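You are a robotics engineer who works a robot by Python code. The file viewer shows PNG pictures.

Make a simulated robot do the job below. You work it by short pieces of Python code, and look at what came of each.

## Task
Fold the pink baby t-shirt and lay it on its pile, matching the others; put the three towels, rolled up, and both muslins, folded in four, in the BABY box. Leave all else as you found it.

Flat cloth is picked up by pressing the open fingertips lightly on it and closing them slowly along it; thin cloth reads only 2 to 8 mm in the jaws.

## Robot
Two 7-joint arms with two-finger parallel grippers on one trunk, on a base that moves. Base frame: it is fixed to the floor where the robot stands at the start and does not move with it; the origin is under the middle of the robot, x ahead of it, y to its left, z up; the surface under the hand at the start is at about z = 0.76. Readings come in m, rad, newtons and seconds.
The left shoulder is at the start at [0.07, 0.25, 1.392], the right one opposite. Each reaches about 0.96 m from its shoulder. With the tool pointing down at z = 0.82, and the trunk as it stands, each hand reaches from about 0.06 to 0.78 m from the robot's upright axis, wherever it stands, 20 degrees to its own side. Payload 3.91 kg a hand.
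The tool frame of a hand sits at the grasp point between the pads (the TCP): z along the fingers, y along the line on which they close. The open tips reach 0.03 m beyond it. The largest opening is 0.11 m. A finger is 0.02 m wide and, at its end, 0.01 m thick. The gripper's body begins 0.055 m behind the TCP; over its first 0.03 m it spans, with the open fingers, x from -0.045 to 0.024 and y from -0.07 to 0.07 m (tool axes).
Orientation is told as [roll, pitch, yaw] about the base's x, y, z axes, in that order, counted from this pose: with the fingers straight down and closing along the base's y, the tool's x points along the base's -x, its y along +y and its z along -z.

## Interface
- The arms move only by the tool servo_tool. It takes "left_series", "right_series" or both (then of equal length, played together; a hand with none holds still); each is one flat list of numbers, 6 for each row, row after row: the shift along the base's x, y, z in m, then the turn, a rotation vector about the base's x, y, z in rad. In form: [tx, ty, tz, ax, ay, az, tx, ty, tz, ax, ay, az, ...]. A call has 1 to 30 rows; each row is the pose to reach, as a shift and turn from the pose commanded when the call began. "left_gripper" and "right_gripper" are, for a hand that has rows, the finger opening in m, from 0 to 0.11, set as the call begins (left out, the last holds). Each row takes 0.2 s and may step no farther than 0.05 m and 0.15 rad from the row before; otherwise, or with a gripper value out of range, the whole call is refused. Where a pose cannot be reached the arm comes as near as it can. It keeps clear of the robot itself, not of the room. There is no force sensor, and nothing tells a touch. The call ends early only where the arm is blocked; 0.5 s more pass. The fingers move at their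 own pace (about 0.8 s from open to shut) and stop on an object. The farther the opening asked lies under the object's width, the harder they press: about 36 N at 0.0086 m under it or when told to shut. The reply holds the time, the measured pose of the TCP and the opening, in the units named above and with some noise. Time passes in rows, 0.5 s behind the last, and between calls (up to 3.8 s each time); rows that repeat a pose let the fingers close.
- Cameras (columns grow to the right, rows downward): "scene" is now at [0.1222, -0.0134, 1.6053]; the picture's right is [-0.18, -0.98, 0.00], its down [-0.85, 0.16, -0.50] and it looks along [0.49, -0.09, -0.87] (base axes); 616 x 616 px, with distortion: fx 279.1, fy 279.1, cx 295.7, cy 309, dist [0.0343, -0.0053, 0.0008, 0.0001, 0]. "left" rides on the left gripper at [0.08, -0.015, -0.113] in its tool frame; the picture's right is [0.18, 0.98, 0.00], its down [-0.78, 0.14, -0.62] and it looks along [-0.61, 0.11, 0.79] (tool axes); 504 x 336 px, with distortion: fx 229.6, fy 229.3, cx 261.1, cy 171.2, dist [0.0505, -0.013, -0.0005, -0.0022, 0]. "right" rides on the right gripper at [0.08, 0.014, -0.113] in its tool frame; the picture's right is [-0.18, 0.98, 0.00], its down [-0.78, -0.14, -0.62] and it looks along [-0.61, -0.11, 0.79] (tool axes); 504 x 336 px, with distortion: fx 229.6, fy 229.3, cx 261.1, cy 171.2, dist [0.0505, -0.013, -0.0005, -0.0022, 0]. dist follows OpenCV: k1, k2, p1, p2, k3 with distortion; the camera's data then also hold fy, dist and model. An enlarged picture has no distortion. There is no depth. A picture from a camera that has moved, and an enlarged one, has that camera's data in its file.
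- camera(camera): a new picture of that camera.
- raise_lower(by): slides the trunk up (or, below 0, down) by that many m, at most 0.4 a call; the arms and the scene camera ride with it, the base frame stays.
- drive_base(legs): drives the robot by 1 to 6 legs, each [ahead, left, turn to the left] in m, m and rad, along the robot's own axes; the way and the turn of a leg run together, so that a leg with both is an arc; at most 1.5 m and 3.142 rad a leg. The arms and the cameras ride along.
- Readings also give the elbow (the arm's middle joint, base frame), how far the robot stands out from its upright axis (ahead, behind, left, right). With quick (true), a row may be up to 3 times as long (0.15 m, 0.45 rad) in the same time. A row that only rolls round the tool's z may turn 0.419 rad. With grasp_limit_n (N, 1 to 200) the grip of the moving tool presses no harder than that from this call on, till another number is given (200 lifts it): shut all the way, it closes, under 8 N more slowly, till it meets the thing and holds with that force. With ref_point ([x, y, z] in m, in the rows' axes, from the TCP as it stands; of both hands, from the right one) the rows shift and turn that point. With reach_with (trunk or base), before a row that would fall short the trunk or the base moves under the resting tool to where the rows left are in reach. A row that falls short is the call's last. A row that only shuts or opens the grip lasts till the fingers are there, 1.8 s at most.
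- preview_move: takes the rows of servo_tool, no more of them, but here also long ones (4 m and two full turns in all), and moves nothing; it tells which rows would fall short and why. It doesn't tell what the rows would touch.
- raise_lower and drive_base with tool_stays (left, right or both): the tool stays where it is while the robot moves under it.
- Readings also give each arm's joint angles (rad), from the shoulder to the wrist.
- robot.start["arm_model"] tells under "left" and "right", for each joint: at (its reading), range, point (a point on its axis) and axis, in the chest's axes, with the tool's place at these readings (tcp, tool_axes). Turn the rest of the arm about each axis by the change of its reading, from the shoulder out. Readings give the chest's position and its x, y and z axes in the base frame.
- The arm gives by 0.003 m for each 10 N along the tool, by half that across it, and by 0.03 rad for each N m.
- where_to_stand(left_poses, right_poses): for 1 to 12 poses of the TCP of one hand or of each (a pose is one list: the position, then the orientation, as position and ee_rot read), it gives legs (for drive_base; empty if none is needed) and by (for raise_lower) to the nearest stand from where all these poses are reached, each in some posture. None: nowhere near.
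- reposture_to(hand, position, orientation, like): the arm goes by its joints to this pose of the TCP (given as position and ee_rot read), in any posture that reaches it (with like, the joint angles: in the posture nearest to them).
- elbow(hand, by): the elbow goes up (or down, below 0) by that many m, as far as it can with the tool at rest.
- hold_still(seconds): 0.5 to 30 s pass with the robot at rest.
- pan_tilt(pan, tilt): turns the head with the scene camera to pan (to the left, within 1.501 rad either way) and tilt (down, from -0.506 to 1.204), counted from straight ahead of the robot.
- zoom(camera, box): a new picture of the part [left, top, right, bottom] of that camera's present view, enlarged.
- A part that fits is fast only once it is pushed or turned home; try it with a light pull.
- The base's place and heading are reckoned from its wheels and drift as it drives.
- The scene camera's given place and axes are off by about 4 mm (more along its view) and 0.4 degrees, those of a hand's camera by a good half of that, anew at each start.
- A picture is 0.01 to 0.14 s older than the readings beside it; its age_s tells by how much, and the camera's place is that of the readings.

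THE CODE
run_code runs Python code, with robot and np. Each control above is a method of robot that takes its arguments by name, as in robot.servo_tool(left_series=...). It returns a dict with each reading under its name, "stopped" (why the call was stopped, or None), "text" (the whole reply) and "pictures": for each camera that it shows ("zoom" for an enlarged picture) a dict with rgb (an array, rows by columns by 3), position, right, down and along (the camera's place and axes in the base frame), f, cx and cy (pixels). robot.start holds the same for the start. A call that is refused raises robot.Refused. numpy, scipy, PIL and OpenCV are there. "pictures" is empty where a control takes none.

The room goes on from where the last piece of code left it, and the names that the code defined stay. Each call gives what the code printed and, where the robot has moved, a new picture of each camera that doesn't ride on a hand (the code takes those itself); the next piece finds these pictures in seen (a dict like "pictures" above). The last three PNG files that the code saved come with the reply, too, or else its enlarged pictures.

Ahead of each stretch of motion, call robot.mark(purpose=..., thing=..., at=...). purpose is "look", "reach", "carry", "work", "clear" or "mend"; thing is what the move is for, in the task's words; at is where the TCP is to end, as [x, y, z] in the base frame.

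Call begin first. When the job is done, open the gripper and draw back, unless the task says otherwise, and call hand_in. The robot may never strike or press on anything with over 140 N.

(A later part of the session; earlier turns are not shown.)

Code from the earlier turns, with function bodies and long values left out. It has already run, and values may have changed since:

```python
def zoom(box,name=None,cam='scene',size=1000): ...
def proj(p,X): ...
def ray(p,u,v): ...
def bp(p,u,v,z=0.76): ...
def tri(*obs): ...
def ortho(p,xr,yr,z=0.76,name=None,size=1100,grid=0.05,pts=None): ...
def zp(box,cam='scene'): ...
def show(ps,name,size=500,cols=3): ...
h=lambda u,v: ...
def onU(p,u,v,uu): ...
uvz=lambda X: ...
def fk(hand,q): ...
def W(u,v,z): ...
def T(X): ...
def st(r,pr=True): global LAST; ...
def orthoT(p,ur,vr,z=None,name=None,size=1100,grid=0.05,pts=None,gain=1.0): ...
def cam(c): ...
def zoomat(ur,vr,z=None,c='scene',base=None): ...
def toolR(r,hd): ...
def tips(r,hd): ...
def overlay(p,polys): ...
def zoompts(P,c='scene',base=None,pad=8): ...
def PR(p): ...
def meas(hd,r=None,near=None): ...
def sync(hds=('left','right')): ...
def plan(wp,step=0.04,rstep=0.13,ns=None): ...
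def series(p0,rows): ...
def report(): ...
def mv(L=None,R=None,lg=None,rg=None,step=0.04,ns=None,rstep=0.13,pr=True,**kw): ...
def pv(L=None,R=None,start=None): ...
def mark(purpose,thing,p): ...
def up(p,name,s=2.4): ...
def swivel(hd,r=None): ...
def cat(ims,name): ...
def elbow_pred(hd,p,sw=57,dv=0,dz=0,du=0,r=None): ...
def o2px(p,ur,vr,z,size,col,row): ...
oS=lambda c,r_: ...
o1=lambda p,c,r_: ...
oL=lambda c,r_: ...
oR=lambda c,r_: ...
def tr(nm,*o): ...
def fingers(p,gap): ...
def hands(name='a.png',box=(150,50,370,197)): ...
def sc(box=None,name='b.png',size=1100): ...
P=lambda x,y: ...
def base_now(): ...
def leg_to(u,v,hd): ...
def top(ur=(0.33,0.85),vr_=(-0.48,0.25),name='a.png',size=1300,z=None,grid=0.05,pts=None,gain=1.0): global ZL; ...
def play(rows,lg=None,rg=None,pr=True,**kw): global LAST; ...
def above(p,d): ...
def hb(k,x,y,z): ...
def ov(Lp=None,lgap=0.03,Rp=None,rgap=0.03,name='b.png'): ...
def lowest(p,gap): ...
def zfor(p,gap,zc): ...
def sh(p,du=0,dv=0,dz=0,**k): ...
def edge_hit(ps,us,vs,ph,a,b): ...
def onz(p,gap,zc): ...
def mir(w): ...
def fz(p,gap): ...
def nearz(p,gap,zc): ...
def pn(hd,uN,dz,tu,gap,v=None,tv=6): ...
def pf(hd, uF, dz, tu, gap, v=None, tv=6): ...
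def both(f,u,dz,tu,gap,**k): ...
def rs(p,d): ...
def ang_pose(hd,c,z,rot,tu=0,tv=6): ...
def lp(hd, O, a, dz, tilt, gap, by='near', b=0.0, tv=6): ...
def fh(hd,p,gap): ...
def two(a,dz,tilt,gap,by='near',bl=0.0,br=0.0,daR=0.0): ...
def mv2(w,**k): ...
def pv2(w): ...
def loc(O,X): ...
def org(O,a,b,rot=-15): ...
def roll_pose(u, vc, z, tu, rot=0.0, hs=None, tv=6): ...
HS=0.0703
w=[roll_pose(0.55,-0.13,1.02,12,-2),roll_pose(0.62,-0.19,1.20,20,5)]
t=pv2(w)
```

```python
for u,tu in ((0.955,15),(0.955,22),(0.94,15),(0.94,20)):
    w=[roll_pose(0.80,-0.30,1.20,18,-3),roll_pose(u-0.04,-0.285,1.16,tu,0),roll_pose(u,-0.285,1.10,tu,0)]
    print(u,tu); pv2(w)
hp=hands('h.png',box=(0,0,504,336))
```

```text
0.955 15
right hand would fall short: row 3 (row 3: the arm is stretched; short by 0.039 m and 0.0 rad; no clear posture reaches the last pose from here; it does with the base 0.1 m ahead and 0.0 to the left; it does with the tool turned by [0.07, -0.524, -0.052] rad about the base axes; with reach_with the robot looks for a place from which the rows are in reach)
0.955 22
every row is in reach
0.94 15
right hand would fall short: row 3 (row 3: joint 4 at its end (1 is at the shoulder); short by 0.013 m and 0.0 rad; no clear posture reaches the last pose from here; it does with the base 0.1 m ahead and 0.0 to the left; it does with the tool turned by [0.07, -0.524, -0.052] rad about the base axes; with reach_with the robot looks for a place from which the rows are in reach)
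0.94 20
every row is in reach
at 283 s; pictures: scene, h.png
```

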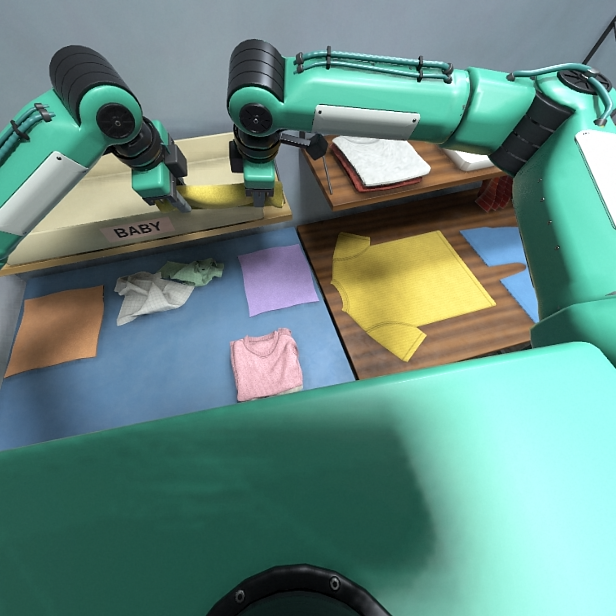

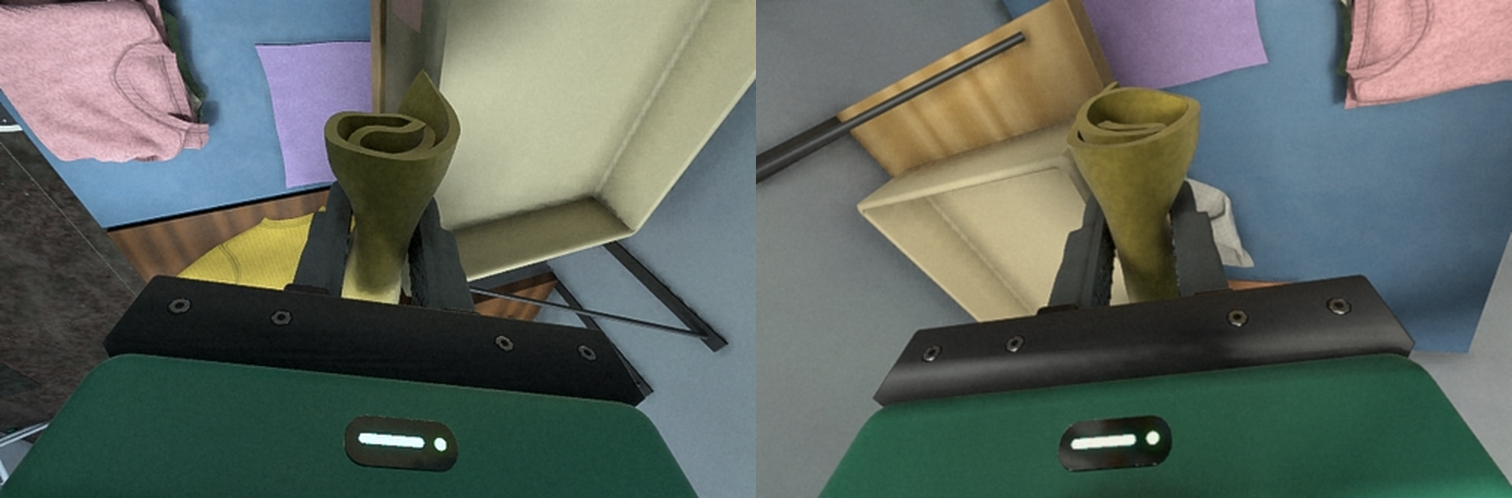

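```python
def hray(k,x,y):
    A=hb(k,x,y,1.0); B=hb(k,x,y,0.5); return np.array(A),(np.array(B)-np.array(A))/np.linalg.norm(np.array(B)-np.array(A))
def tri2(r1,r2):
    (p,d),(q,e)=r1,r2
    t=np.linalg.lstsq(np.array([d,-e]).T,q-p,rcond=None)[0]
    return np.round((p+t[0]*d+q+t[1]*e)/2,4), round(float(np.linalg.norm(p+t[0]*d-q-t[1]*e)),4)
print('floor corner',tri2(hray(0,597,193),hray(1,927,192)))
print('rim corner',tri2(hray(0,633,236),hray(1,858,207)))
print('rod foot R cam',hb(1,1022,38,1.085),hb(1,1022,38,1.09))
print('floor back edge L',hb(0,597,193,1.09),hb(0,707,10,1.09),' R',hb(1,927,192,1.09),hb(1,1040,312,1.09))
print('floor right edge L',hb(0,445,230,1.09),' R',hb(1,1060,165,1.09))
# rod top by left cam, on wall plane u=1.035
p,d=hray(0,706,335); print('rod top',p+d*(1.033-p[0])/d[0])
for hd in ('left','right'):
    c=robot.camera(camera=hd)['pictures'][hd]; print(hd,T(c['position']))
```

```text
floor corner (array([ 0.9978, -0.4057,  1.1101]), 0.0115)
rim corner (array([ 1.0148, -0.4297,  1.162 ]), 0.0145)
rod foot R cam [ 0.81241659 -0.48948484  1.085     ] [ 0.80849599 -0.48965111  1.09      ]
floor back edge L [ 1.01752116 -0.42176659  1.09      ] [ 1.02257401 -0.24219561  1.09      ]  R [ 1.04562646 -0.39539225  1.09      ] [ 1.03600749 -0.16047208  1.09      ]
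floor right edge L [ 0.82247327 -0.42417859  1.09      ]  R [ 0.83879101 -0.39223107  1.09      ]
rod top [ 1.033      -0.47462411  1.25881215]
left [ 0.67665909 -0.17137806  1.319     ]
right [ 0.62430583 -0.49746277  1.3249    ]
at 283 s; pictures: none, as the robot has not moved
```

```python
rays0={'Lf':hray(0,597,193),'Lr':hray(0,633,236),'Rf':hray(1,927,192),'Rr':hray(1,858,207)}
w=[roll_pose(0.76,-0.305,1.218,19,-5),roll_pose(0.85,-0.283,1.205,19,0),roll_pose(0.895,-0.281,1.16,18,0)]
t=pv2(w)
if 'every' in t:
    mv2(w,step=0.045)
    hp=hands('h.png',box=(0,0,504,336))
```

```text
every row is in reach
t=285.5 | L [ 0.897 -0.211  1.16 ] [-90  18  -6] err(mm) [ 1.5 -0.3 -0.2] gap 0.0263 el [0.56 0.04 1.26] | R [ 0.905 -0.347  1.165] [90 18  6] err(mm) [ 0.6  0.9 -0.9] gap 0.0259 el [ 0.54 -0.6   1.35]
at 286 s; pictures: scene, h.png
```

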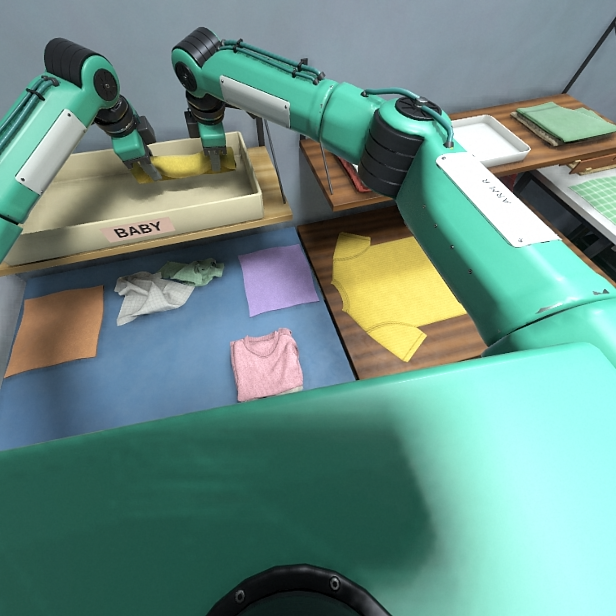

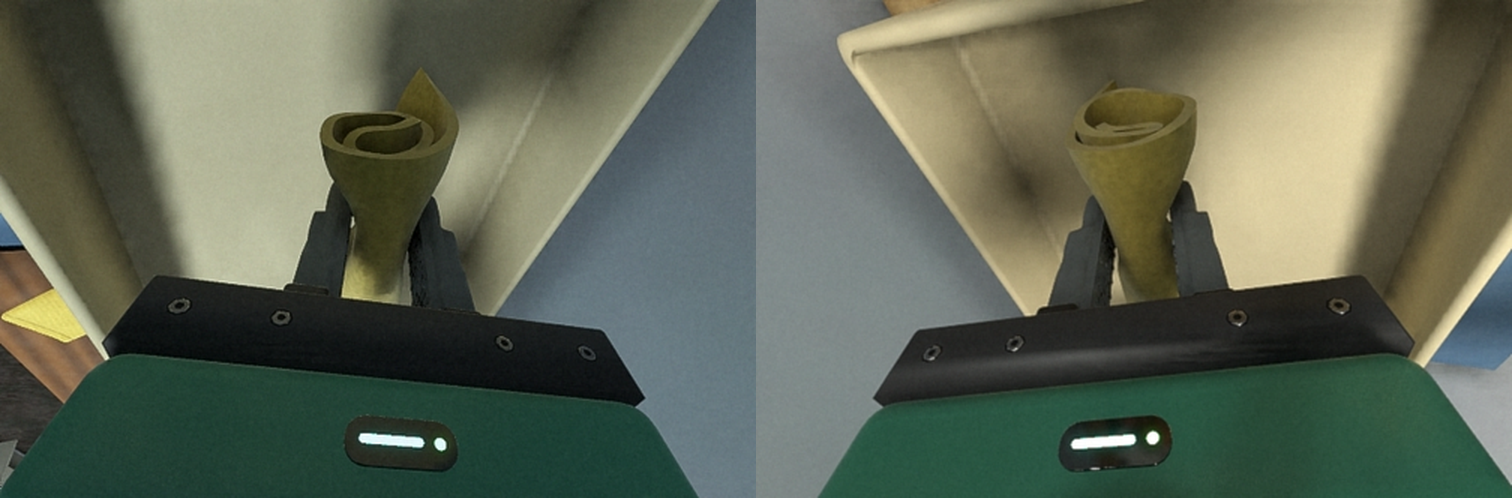

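```python
print('floor corner R-R',tri2(rays0['Rf'],hray(1,957,40)))
print('rim corner R-R',tri2(rays0['Rr'],hray(1,838,39)))
# left camera: back floor edge as a line along v; compare (u at given z) from two views
for z in (1.09,1.10,1.11,1.12):
    p,d=rays0['Lf']; a=p+d*(z-p[2])/d[2]
    print(z,'view1 u',round(a[0],4),'view2',np.round(hb(0,485,210,z),4),np.round(hb(0,548,82,z),4),'front edge',np.round(hb(0,95,190,z),4),' R back',np.round(hb(1,1000,140,z),4),'front',np.round(hb(1,1415,235,z),4))
sc((100,110,290,260),'b.png')
```

```text
floor corner R-R (array([ 1.0101, -0.41  ,  1.1118]), 0.0118)
rim corner R-R (array([ 1.0143, -0.4313,  1.1702]), 0.0009)
1.09 view1 u 1.0175 view2 [ 1.019  -0.2713  1.09  ] [ 1.0187 -0.1688  1.09  ] front edge [ 0.7597 -0.2495  1.09  ]  R back [ 1.0391 -0.3472  1.09  ] front [ 0.764  -0.2718  1.09  ]
1.1 view1 u 1.0026 view2 [ 1.0096 -0.2631  1.1   ] [ 1.0093 -0.166   1.1   ] front edge [ 0.764  -0.2424  1.1   ]  R back [ 1.0294 -0.352   1.1   ] front [ 0.7683 -0.2805  1.1   ]
1.11 view1 u 0.9878 view2 [ 1.0002 -0.2548  1.11  ] [ 0.9999 -0.1632  1.11  ] front edge [ 0.7683 -0.2353  1.11  ]  R back [ 1.0196 -0.3569  1.11  ] front [ 0.7727 -0.2892  1.11  ]
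1.12 view1 u 0.9729 view2 [ 0.9908 -0.2466  1.12  ] [ 0.9905 -0.1603  1.12  ] front edge [ 0.7726 -0.2282  1.12  ]  R back [ 1.0098 -0.3617  1.12  ] front [ 0.777  -0.2979  1.12  ]
at 286 s; pictures: b.png
```

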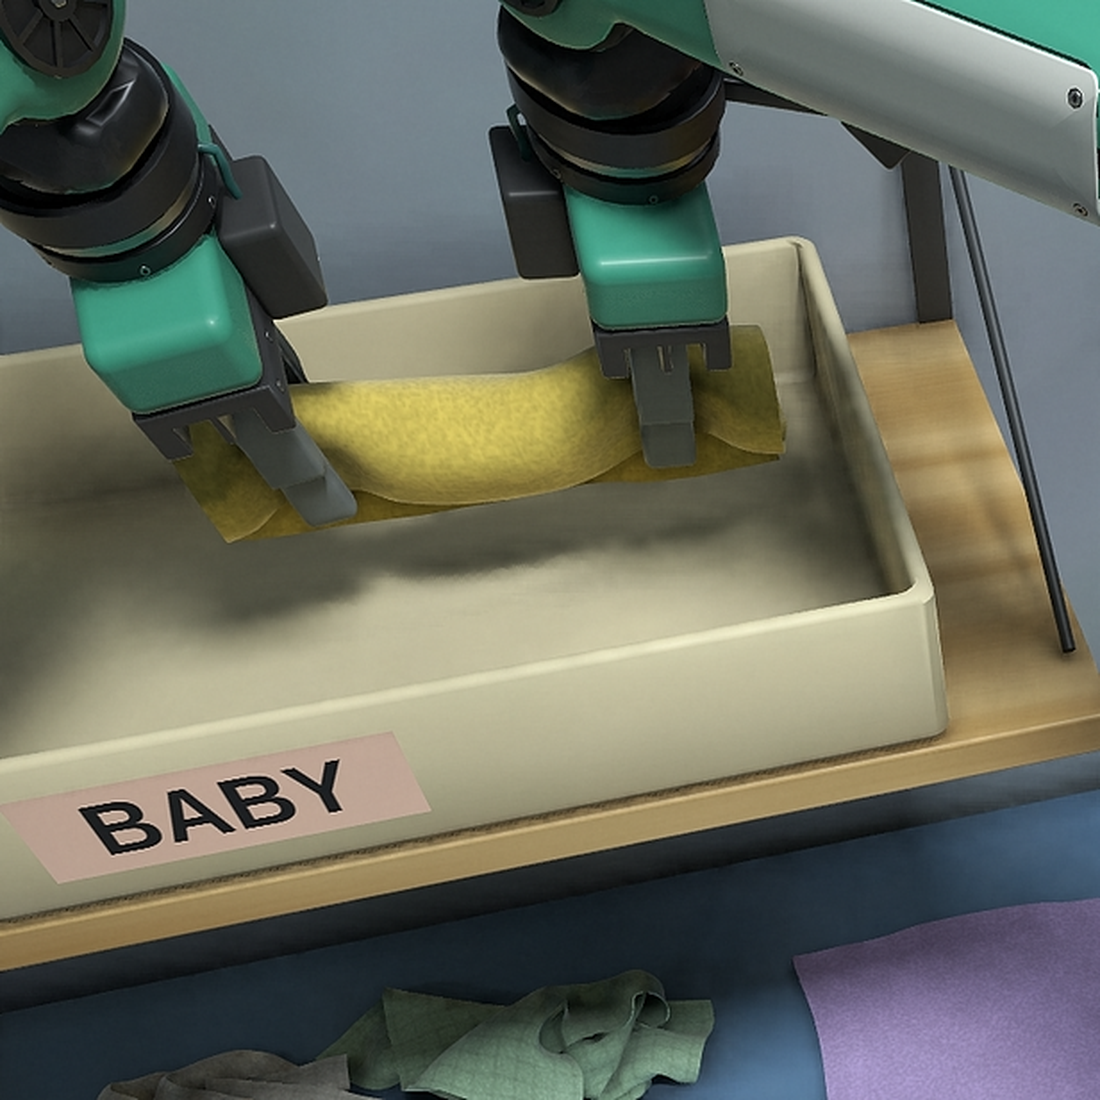

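```python
w=[roll_pose(0.903,-0.281,1.141,17,0),roll_pose(0.925,-0.281,1.131,18,0),roll_pose(0.948,-0.281,1.125,21,0)]
t=pv2(w)
if 'every' in t:
    mv2(w,ns=[2,2,2])
    hp=hands('h.png',box=(110,10,410,210))
    sc((110,120,270,230),'b.png')
```

```text
every row is in reach
t=287.9 | L [ 0.949 -0.21   1.125] [-90  21  -6] err(mm) [0.8 0.3 0.2] gap 0.0263 el [0.56 0.01 1.25] | R [ 0.96  -0.347  1.13 ] [90 21  6] err(mm) [ 3.4  1.7 -0.6] gap 0.0259 el [ 0.54 -0.52  1.34]
at 288 s; pictures: scene, h.png, b.png
```

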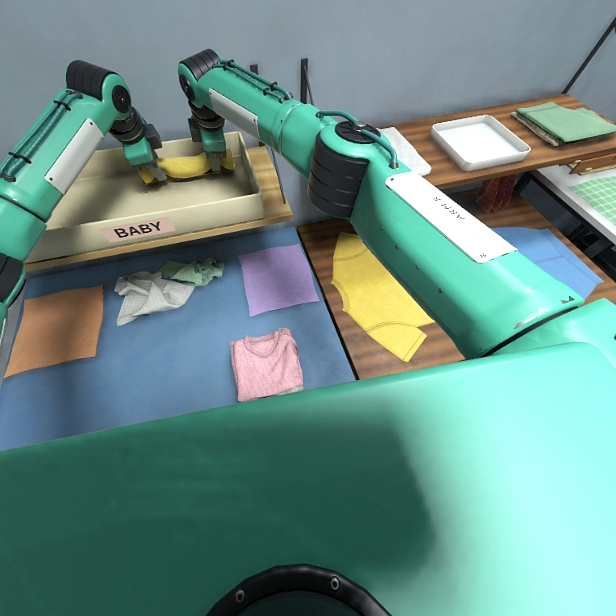

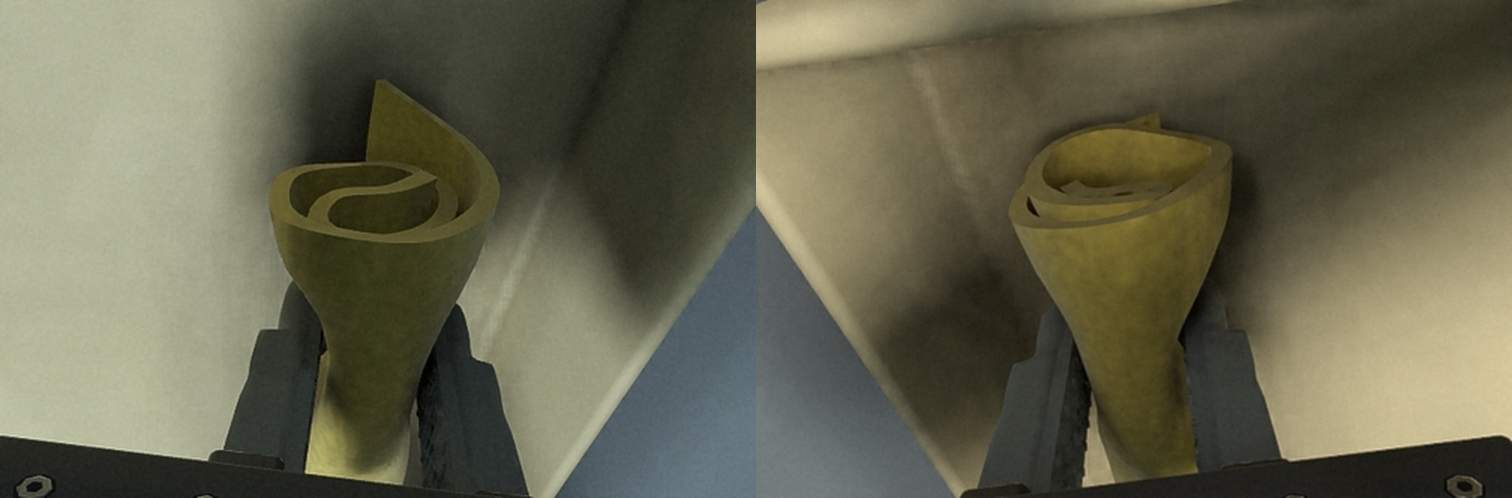

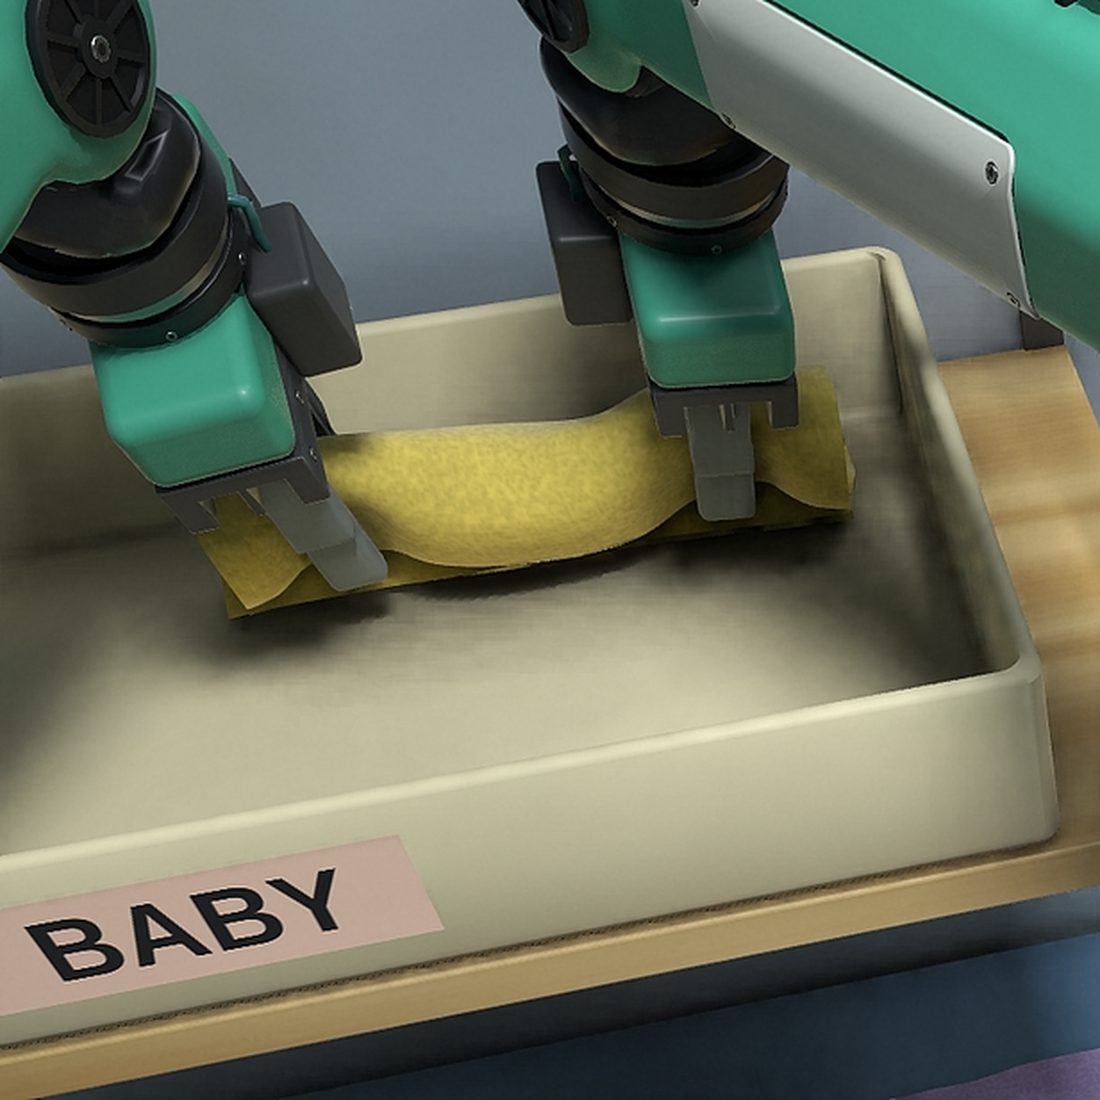

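```python
mv2([roll_pose(0.950,-0.281,1.116,22,0)],ns=[1])
mark('clear','yellow towel',[0.90,-0.21,1.20,-90,22,-6])
w=[roll_pose(0.949,-0.281,1.120,22,0),roll_pose(0.948,-0.281,1.122,22,0),roll_pose(0.935,-0.281,1.16,22,0),roll_pose(0.90,-0.281,1.20,22,0)]
mv2(w,lg=0.066,rg=0.066,ns=[1,1,2,2],grasp_limit_n=30)
hp=hands('h.png',box=(110,0,410,200))
sc((110,120,270,230),'b.png')
```

```text
t=289.3 | L [ 0.951 -0.211  1.116] [-90  22  -6] err(mm) [ 0.8  0.1 -0.2] gap 0.0263 el [0.56 0.02 1.25] | R [ 0.96  -0.348  1.121] [90 22  6] err(mm) [ 0.5  0.5 -0.8] gap 0.0259 el [ 0.54 -0.54  1.33] 
t=291.6 | L [ 0.9  -0.21  1.2 ] [-90  22  -6] err(mm) [0.2 0.5 0.5] gap 0.0662 el [0.56 0.05 1.28] | R [ 0.909 -0.347  1.206] [90 22  6] err(mm) [-0.3  1.   0.2] gap 0.0659 el [ 0.54 -0.61  1.37]
at 292 s; pictures: scene, h.png, b.png
```

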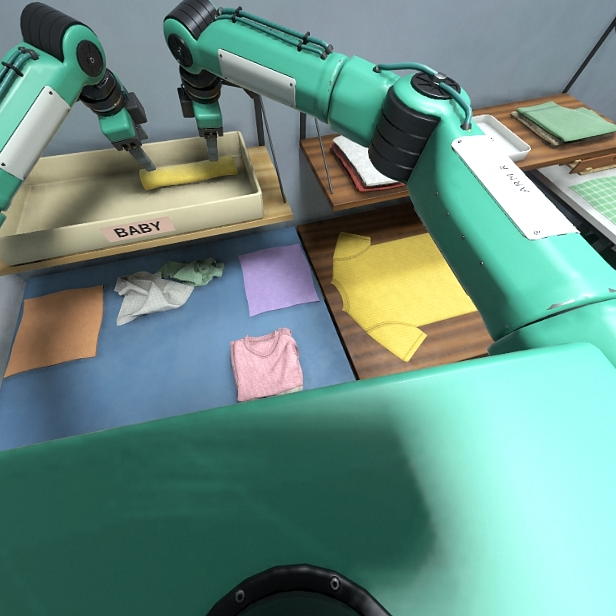

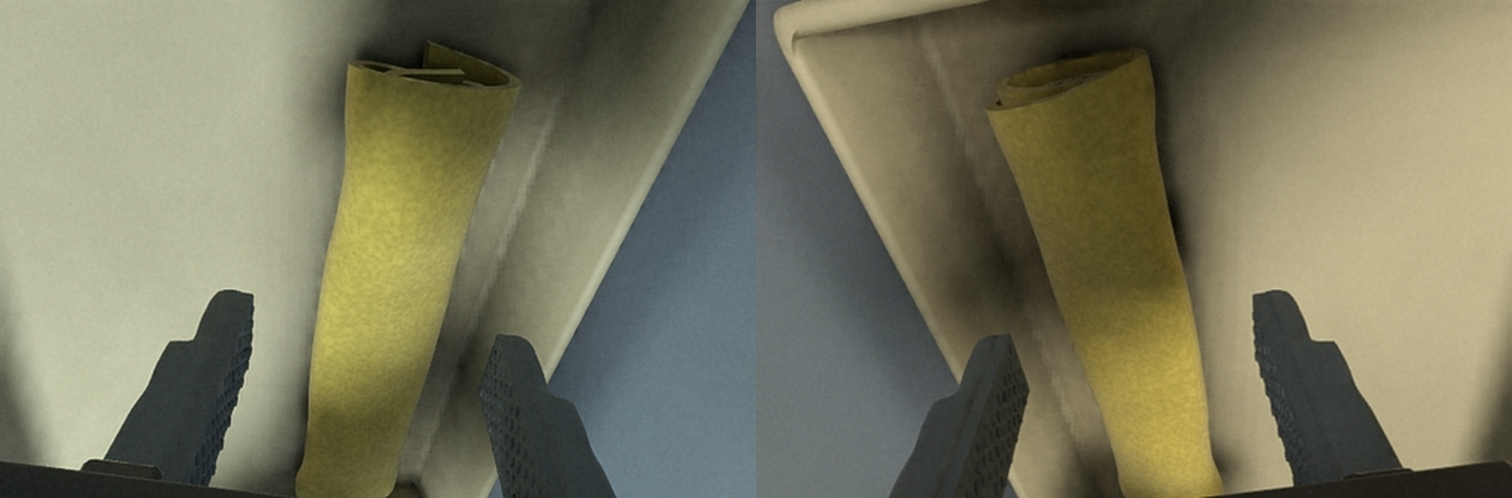

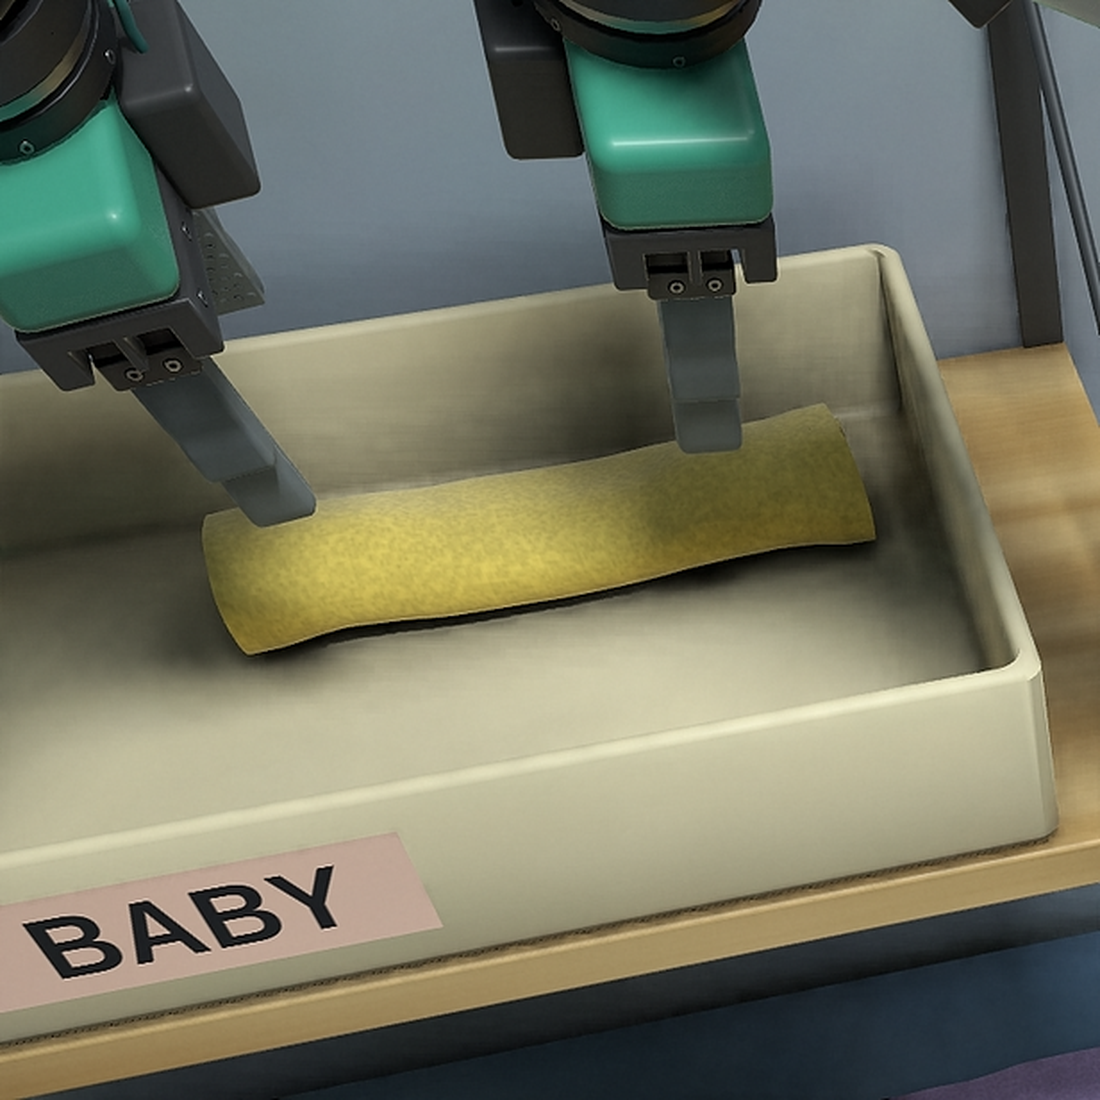

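```python
top((0.55,1.0),(-0.68,-0.23),name='t.png')
```

```text
at 292 s; pictures: t.png
```

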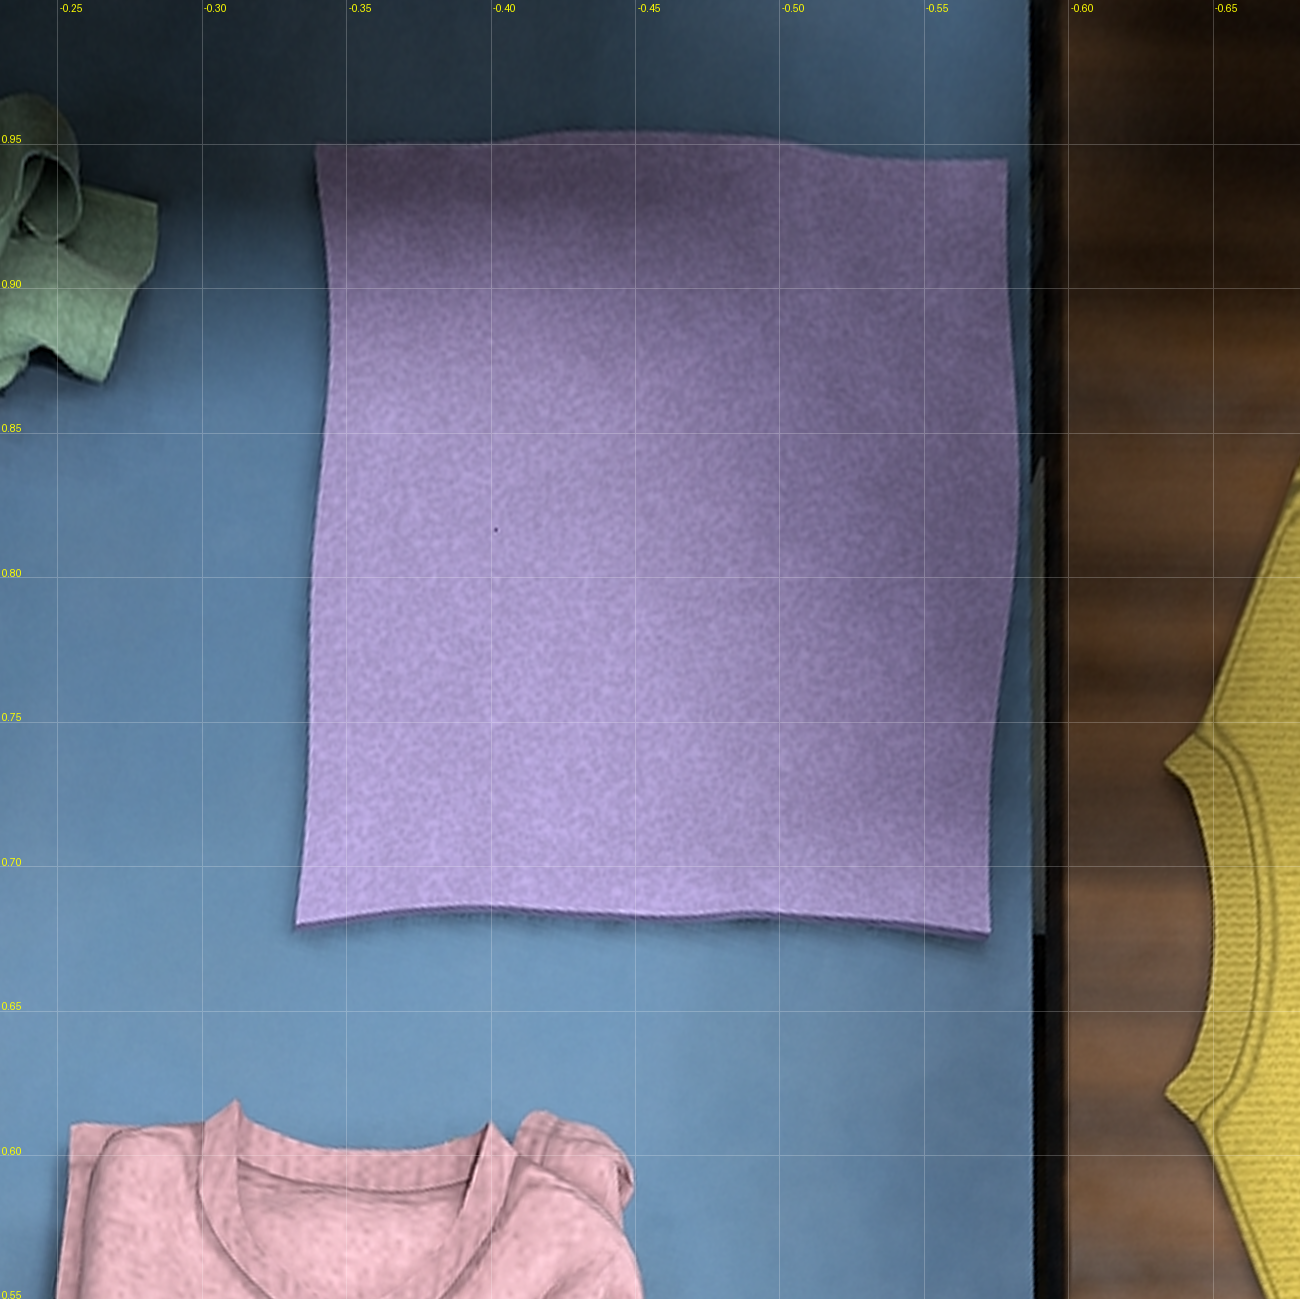

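```python
HS=0.0935
w=[roll_pose(0.78,-0.29,1.225,22,0,hs=0.075),roll_pose(0.665,-0.33,1.20,22,0,hs=0.085),roll_pose(0.645,-0.42,1.02,22,0,tv=4),roll_pose(0.66,-0.45,0.87,20,0,tv=3),roll_pose(0.703,-0.453,0.797,12,0,tv=3)]
t=pv2(w+[roll_pose(0.722,-0.453,0.76,0,0,tv=3)])
if 'every' in t:
    mark('reach','purple towel',[0.722,-0.36,0.76,-90,0,-3])
    mv2(w,lg=0.056,rg=0.056,step=0.048)
    hp=hands('h.png',box=(110,10,410,210))
    top((0.55,1.0),(-0.68,-0.23),name='t.png',size=900)
```

```text
every row is in reach
t=296.4 | L [ 0.705 -0.36   0.797] [-90  12  -3] err(mm) [ 2.  -0.1 -0.4] gap 0.0562 el [ 0.5  -0.02  1.1 ] | R [ 0.713 -0.543  0.802] [90 12  3] err(mm) [ 1.5  0.4 -0.9] gap 0.0555 el [ 0.45 -0.8   1.19]
at 296 s; pictures: scene, h.png, t.png
```

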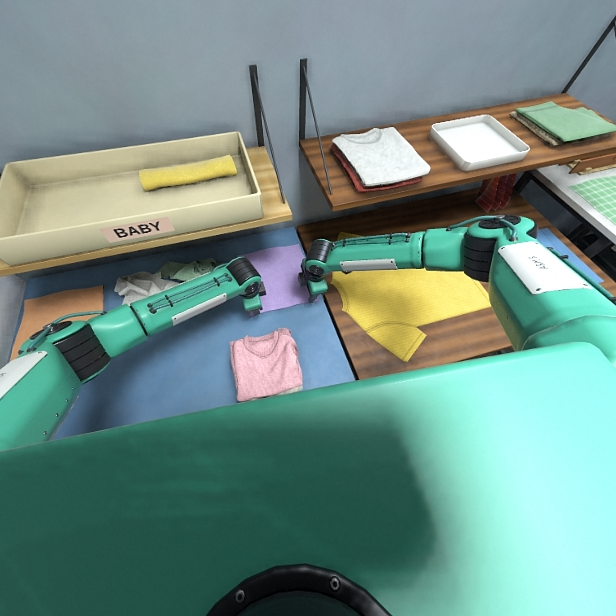

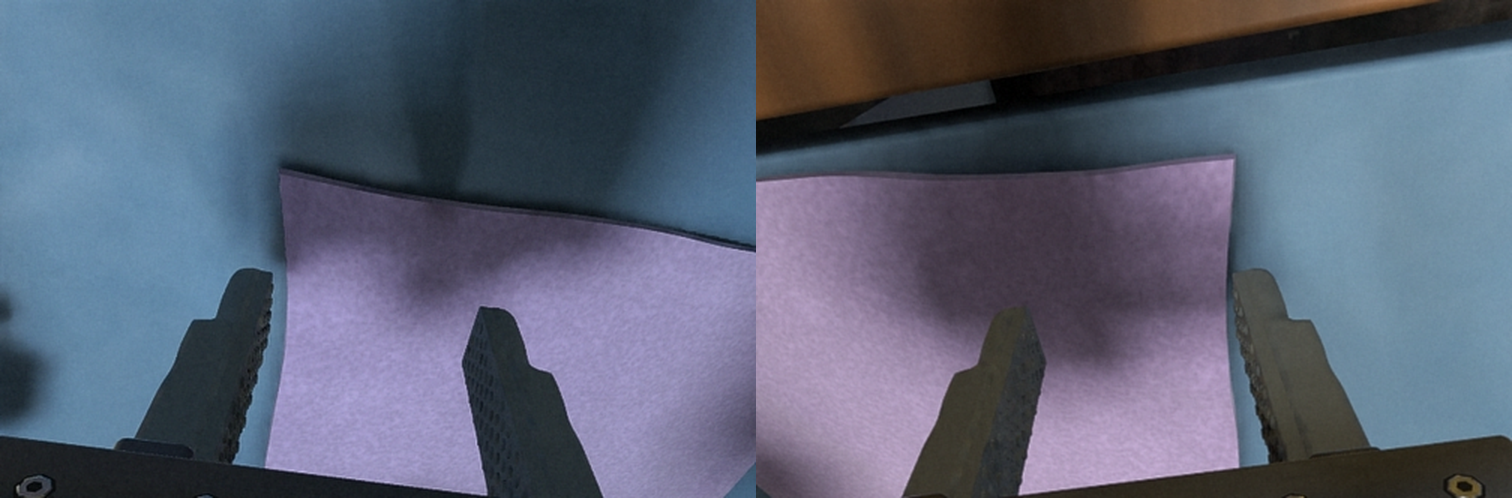

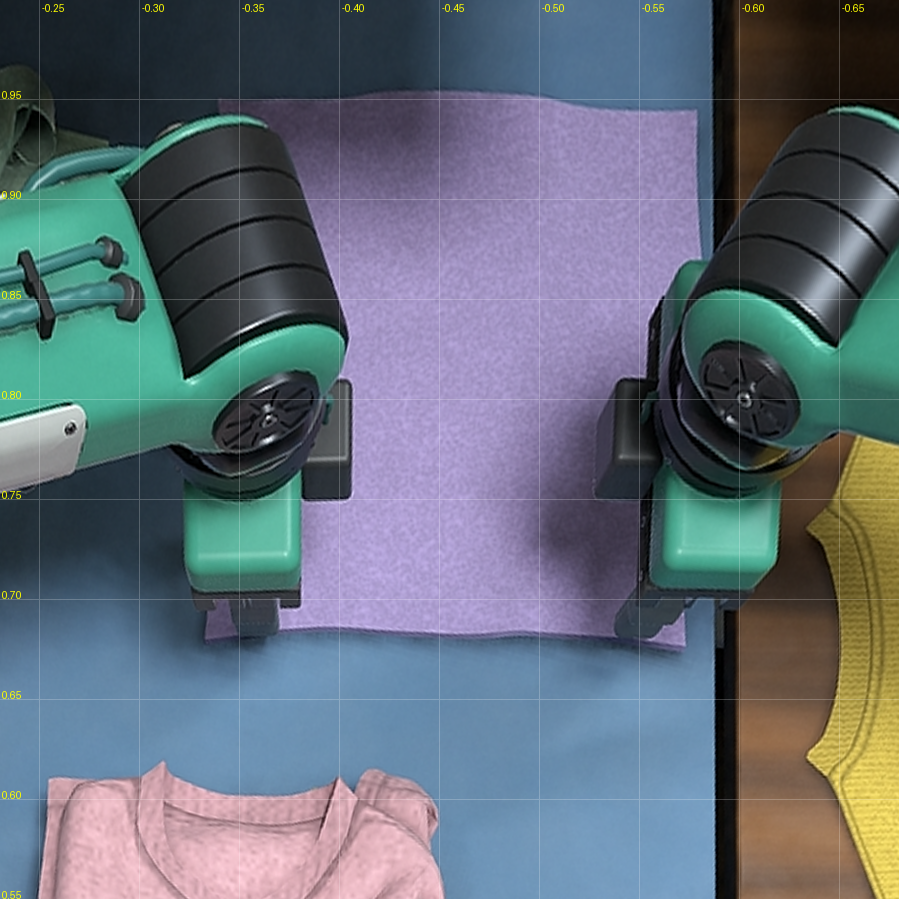

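```python
print(hb(0,281,172,0.759),hb(0,288,280,0.759),hb(1,1233,157,0.763),hb(1,1227,280,0.763))
eL=hb(0,288,280,0.759)[0]; eR=hb(1,1227,280,0.763)[0]; cL=hb(0,281,172,0.759)[1]; cR=hb(1,1233,157,0.763)[1]
Lp=np.array(onz([eL+0.040,cL-0.026,0.76,-90,0,-3],0.056,0.7585)); Rp=np.array(onz([eR+0.040,cR+0.026,0.76,90,0,3],0.056,0.7635))
print(Lp,Rp)
Lm=sh(Lp,du=-0.003,dz=0.016,tu=4); Rm=sh(Rp,du=-0.003,dz=0.016,tu=4)
t=pv(L=[Lm,Lp],R=[Rm,Rp])
if 'every' in t:
    mv(L=[Lm,Lp],R=[Rm,Rp],ns=[2,2])
    hp=hands('h.png')
    sc((200,190,360,330),'b.png',size=900)
```

```text
[ 0.67963421 -0.33498814  0.759     ] [ 0.68438753 -0.36993394  0.759     ] [ 0.68733004 -0.5709609   0.763     ] [ 0.69232331 -0.53148439  0.763     ]
[  0.72438753  -0.36098814   0.76102062 -90.           0.
  -3.        ] [ 0.73232331 -0.5449609   0.76602062 90.          0.          3.        ]
every row is in reach
t=297.6 | L [ 0.726 -0.362  0.763] [-90   0  -3] err(mm) [ 1.5 -0.6  1.9] gap 0.0559 el [ 0.5  -0.08  1.1 ] | R [ 0.734 -0.544  0.769] [90  0  3] err(mm) [1.6 1.4 2.6] gap 0.0555 el [ 0.47 -0.74  1.17]
at 298 s; pictures: scene, h.png, b.png
```

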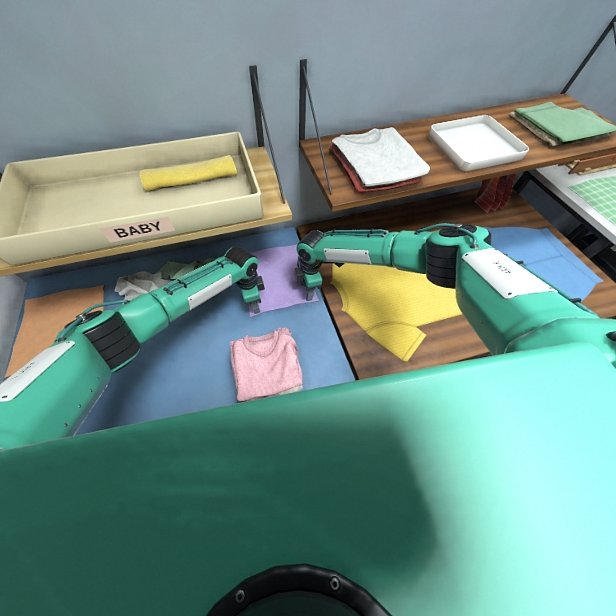

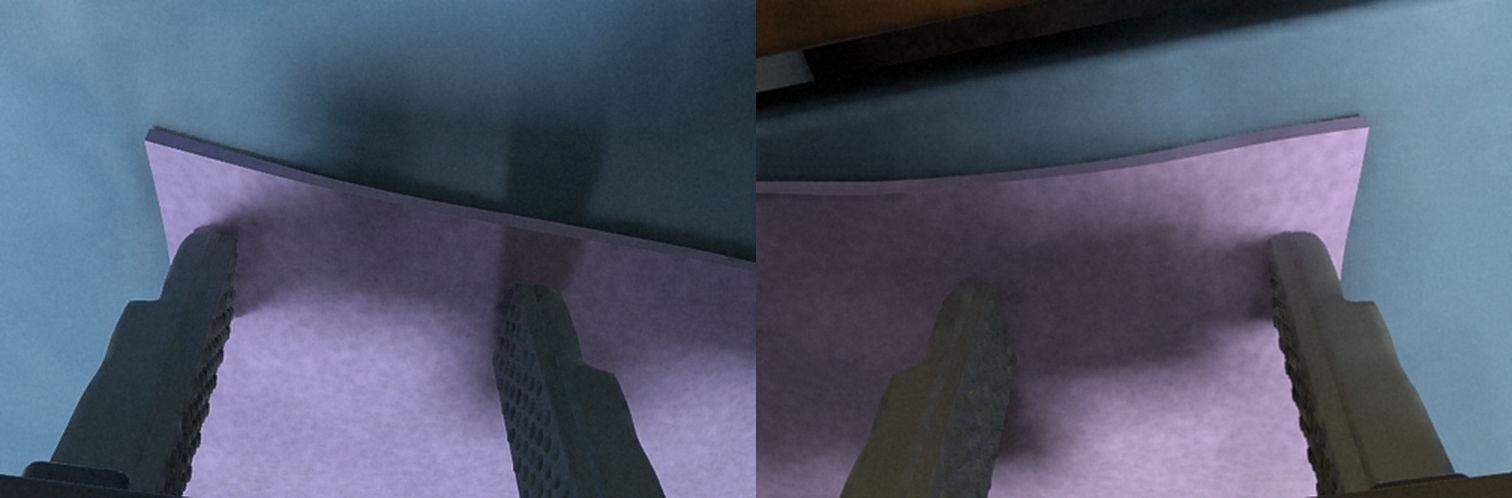

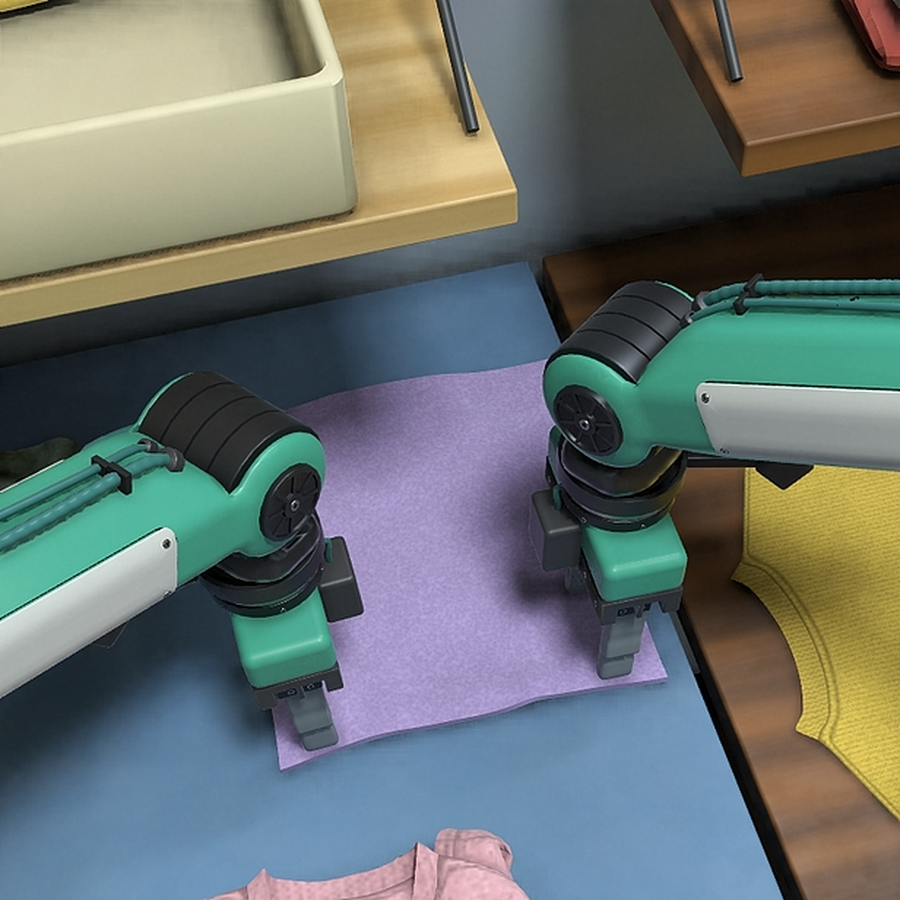

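```python
L1=sh(Lp,du=-0.02); R1=sh(Rp,du=-0.02)
mark('work','purple towel',L1)
mv(L=[L1],R=[R1],lg=0,rg=0,ns=[5],grasp_limit_n=20)
hp=hands('h.png')
sc((220,250,340,330),'b.png',size=900)
```

```text
t=299.7 | L [ 0.707 -0.362  0.763] [-90   0  -3] err(mm) [ 2.9 -1.1  2.3] gap 0.0118 el [ 0.5  -0.06  1.1 ] | R [ 0.715 -0.543  0.769] [90  0  3] err(mm) [2.8 1.7 2.7] gap 0.0115 el [ 0.46 -0.76  1.18]
at 300 s; pictures: scene, h.png, b.png
```

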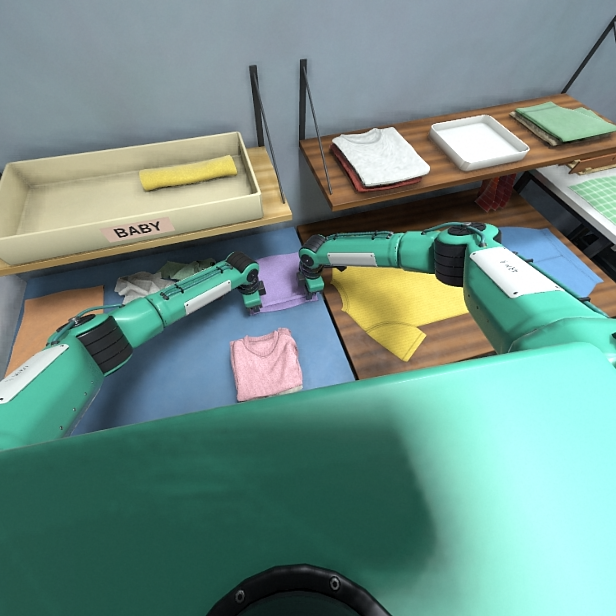

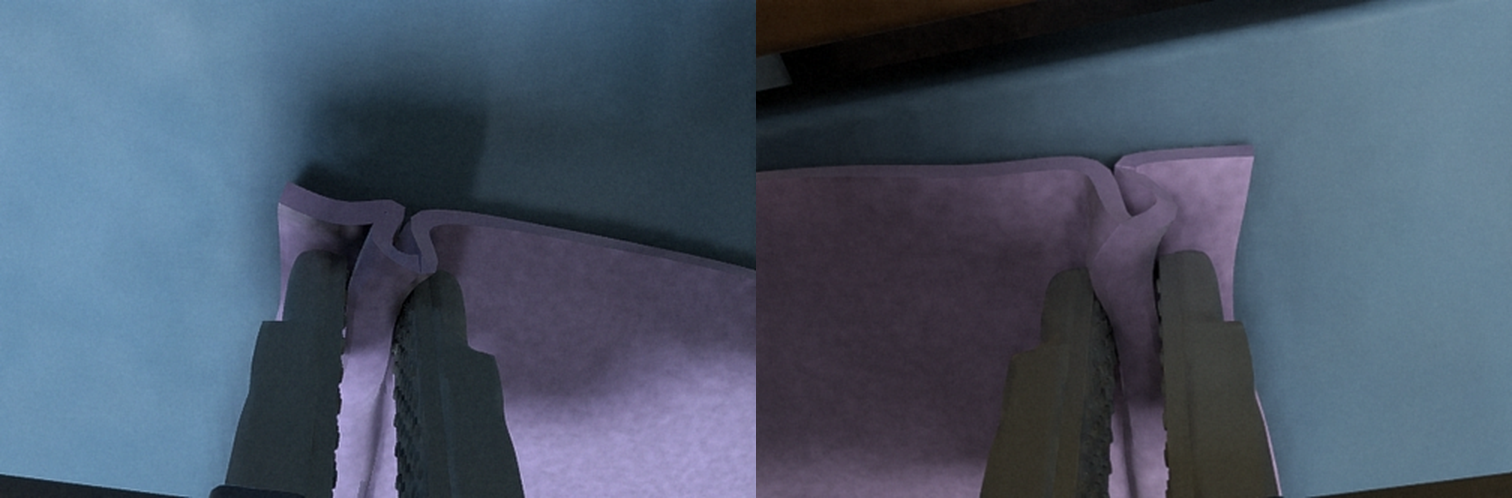

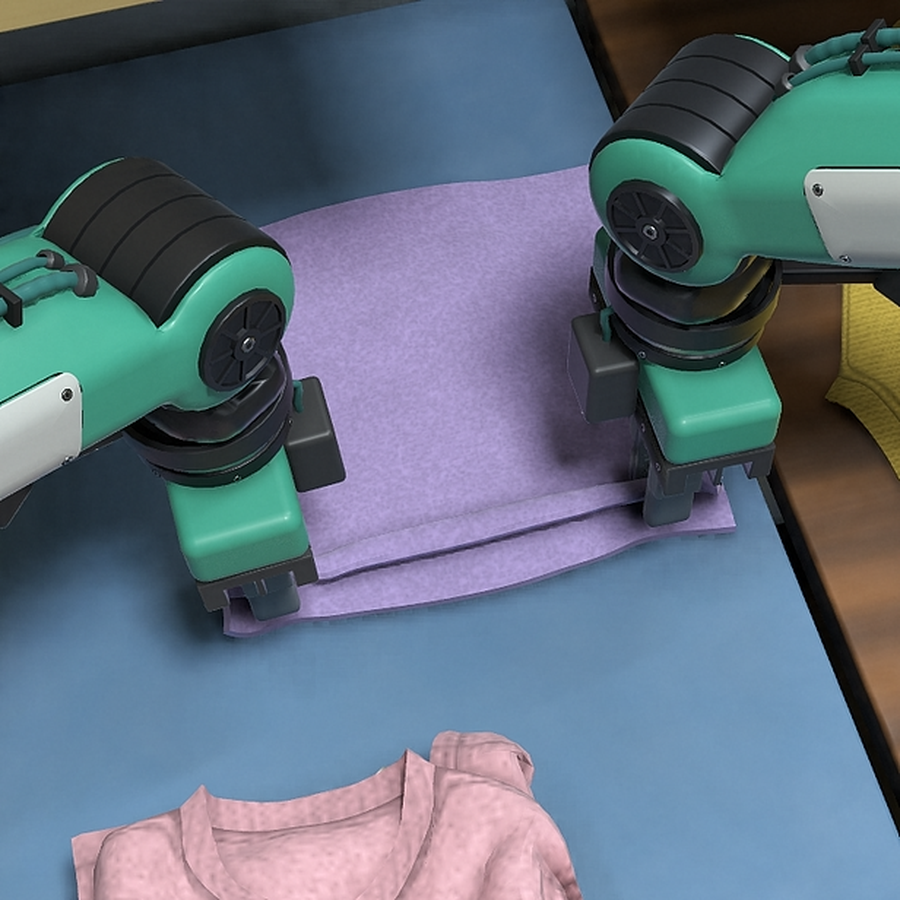

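```python
HS=0.0945
w=[roll_pose(0.685,-0.454,0.785,10,0,tv=3),roll_pose(0.668,-0.452,0.85,22,0,tv=3),roll_pose(0.662,-0.43,0.94,26,0,tv=3),roll_pose(0.662,-0.35,0.975,26,0,tv=3),roll_pose(0.655,-0.16,0.975,25,0,tv=3),roll_pose(0.60,-0.085,0.975,18,0,tv=3),roll_pose(0.53,-0.075,0.975,10,0,tv=3)]
t=pv2(w)
print([np.round(elbow_pred('left',a,85),2) for a,b in w[-2:]])
if 'every' in t:
    mark('carry','purple towel',[0.65,0.02,0.78,-90,10,-3])
    mv2(w,step=0.035)
    hp=hands('h.png',box=(90,0,430,227))
    sc((40,200,340,430),'b.png',size=1000)
```

```text
every row is in reach
Traceback (most recent call last):
  File "code130", line 4, in <module>
    print([np.round(elbow_pred('left',a,85),2) for a,b in w[-2:]])
           ~~~~~~~~^^^^^^^^^^^^^^^^^^^^^^^^^^^
ValueError: setting an array element with a sequence. The requested array has an inhomogeneous shape after 1 dimensions. The detected shape was (3,) + inhomogeneous part.
at 300 s; pictures: scene
```

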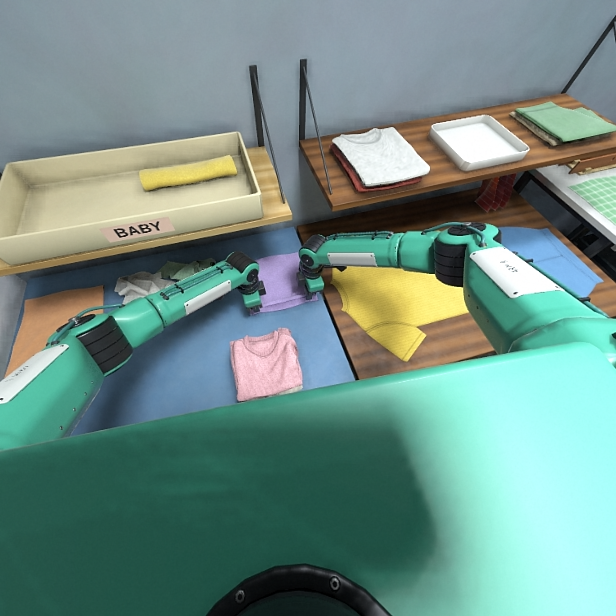

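```python
ep=[elbow_pred('left',a,85) for a,b in w[-2:]]; print(ep)
```

```text
[(array([0.274, 0.281, 1.229]), np.float64(0.398), np.float64(1.19)), (array([0.23 , 0.289, 1.23 ]), np.float64(0.364), np.float64(1.3))]
at 300 s; pictures: none, as the robot has not moved
```

```python
mark('carry','purple towel',[0.65,0.02,0.78,-90,10,-3])
mv2(w,step=0.035)
hp=hands('h.png',box=(90,0,430,227))
sc((40,200,340,430),'b.png',size=1000)
```

```text
t=304.4 | L [0.531 0.019 0.975] [-90  10  -3] err(mm) [ 1.3 -0.1  0.2] gap 0.0081 el [0.27 0.3  1.32] | R [ 0.54  -0.163  0.981] [90 10  3] err(mm) [1.4 3.1 0.9] gap 0.0052 el [ 0.51 -0.55  1.2 ]
at 305 s; pictures: scene, h.png, b.png
```

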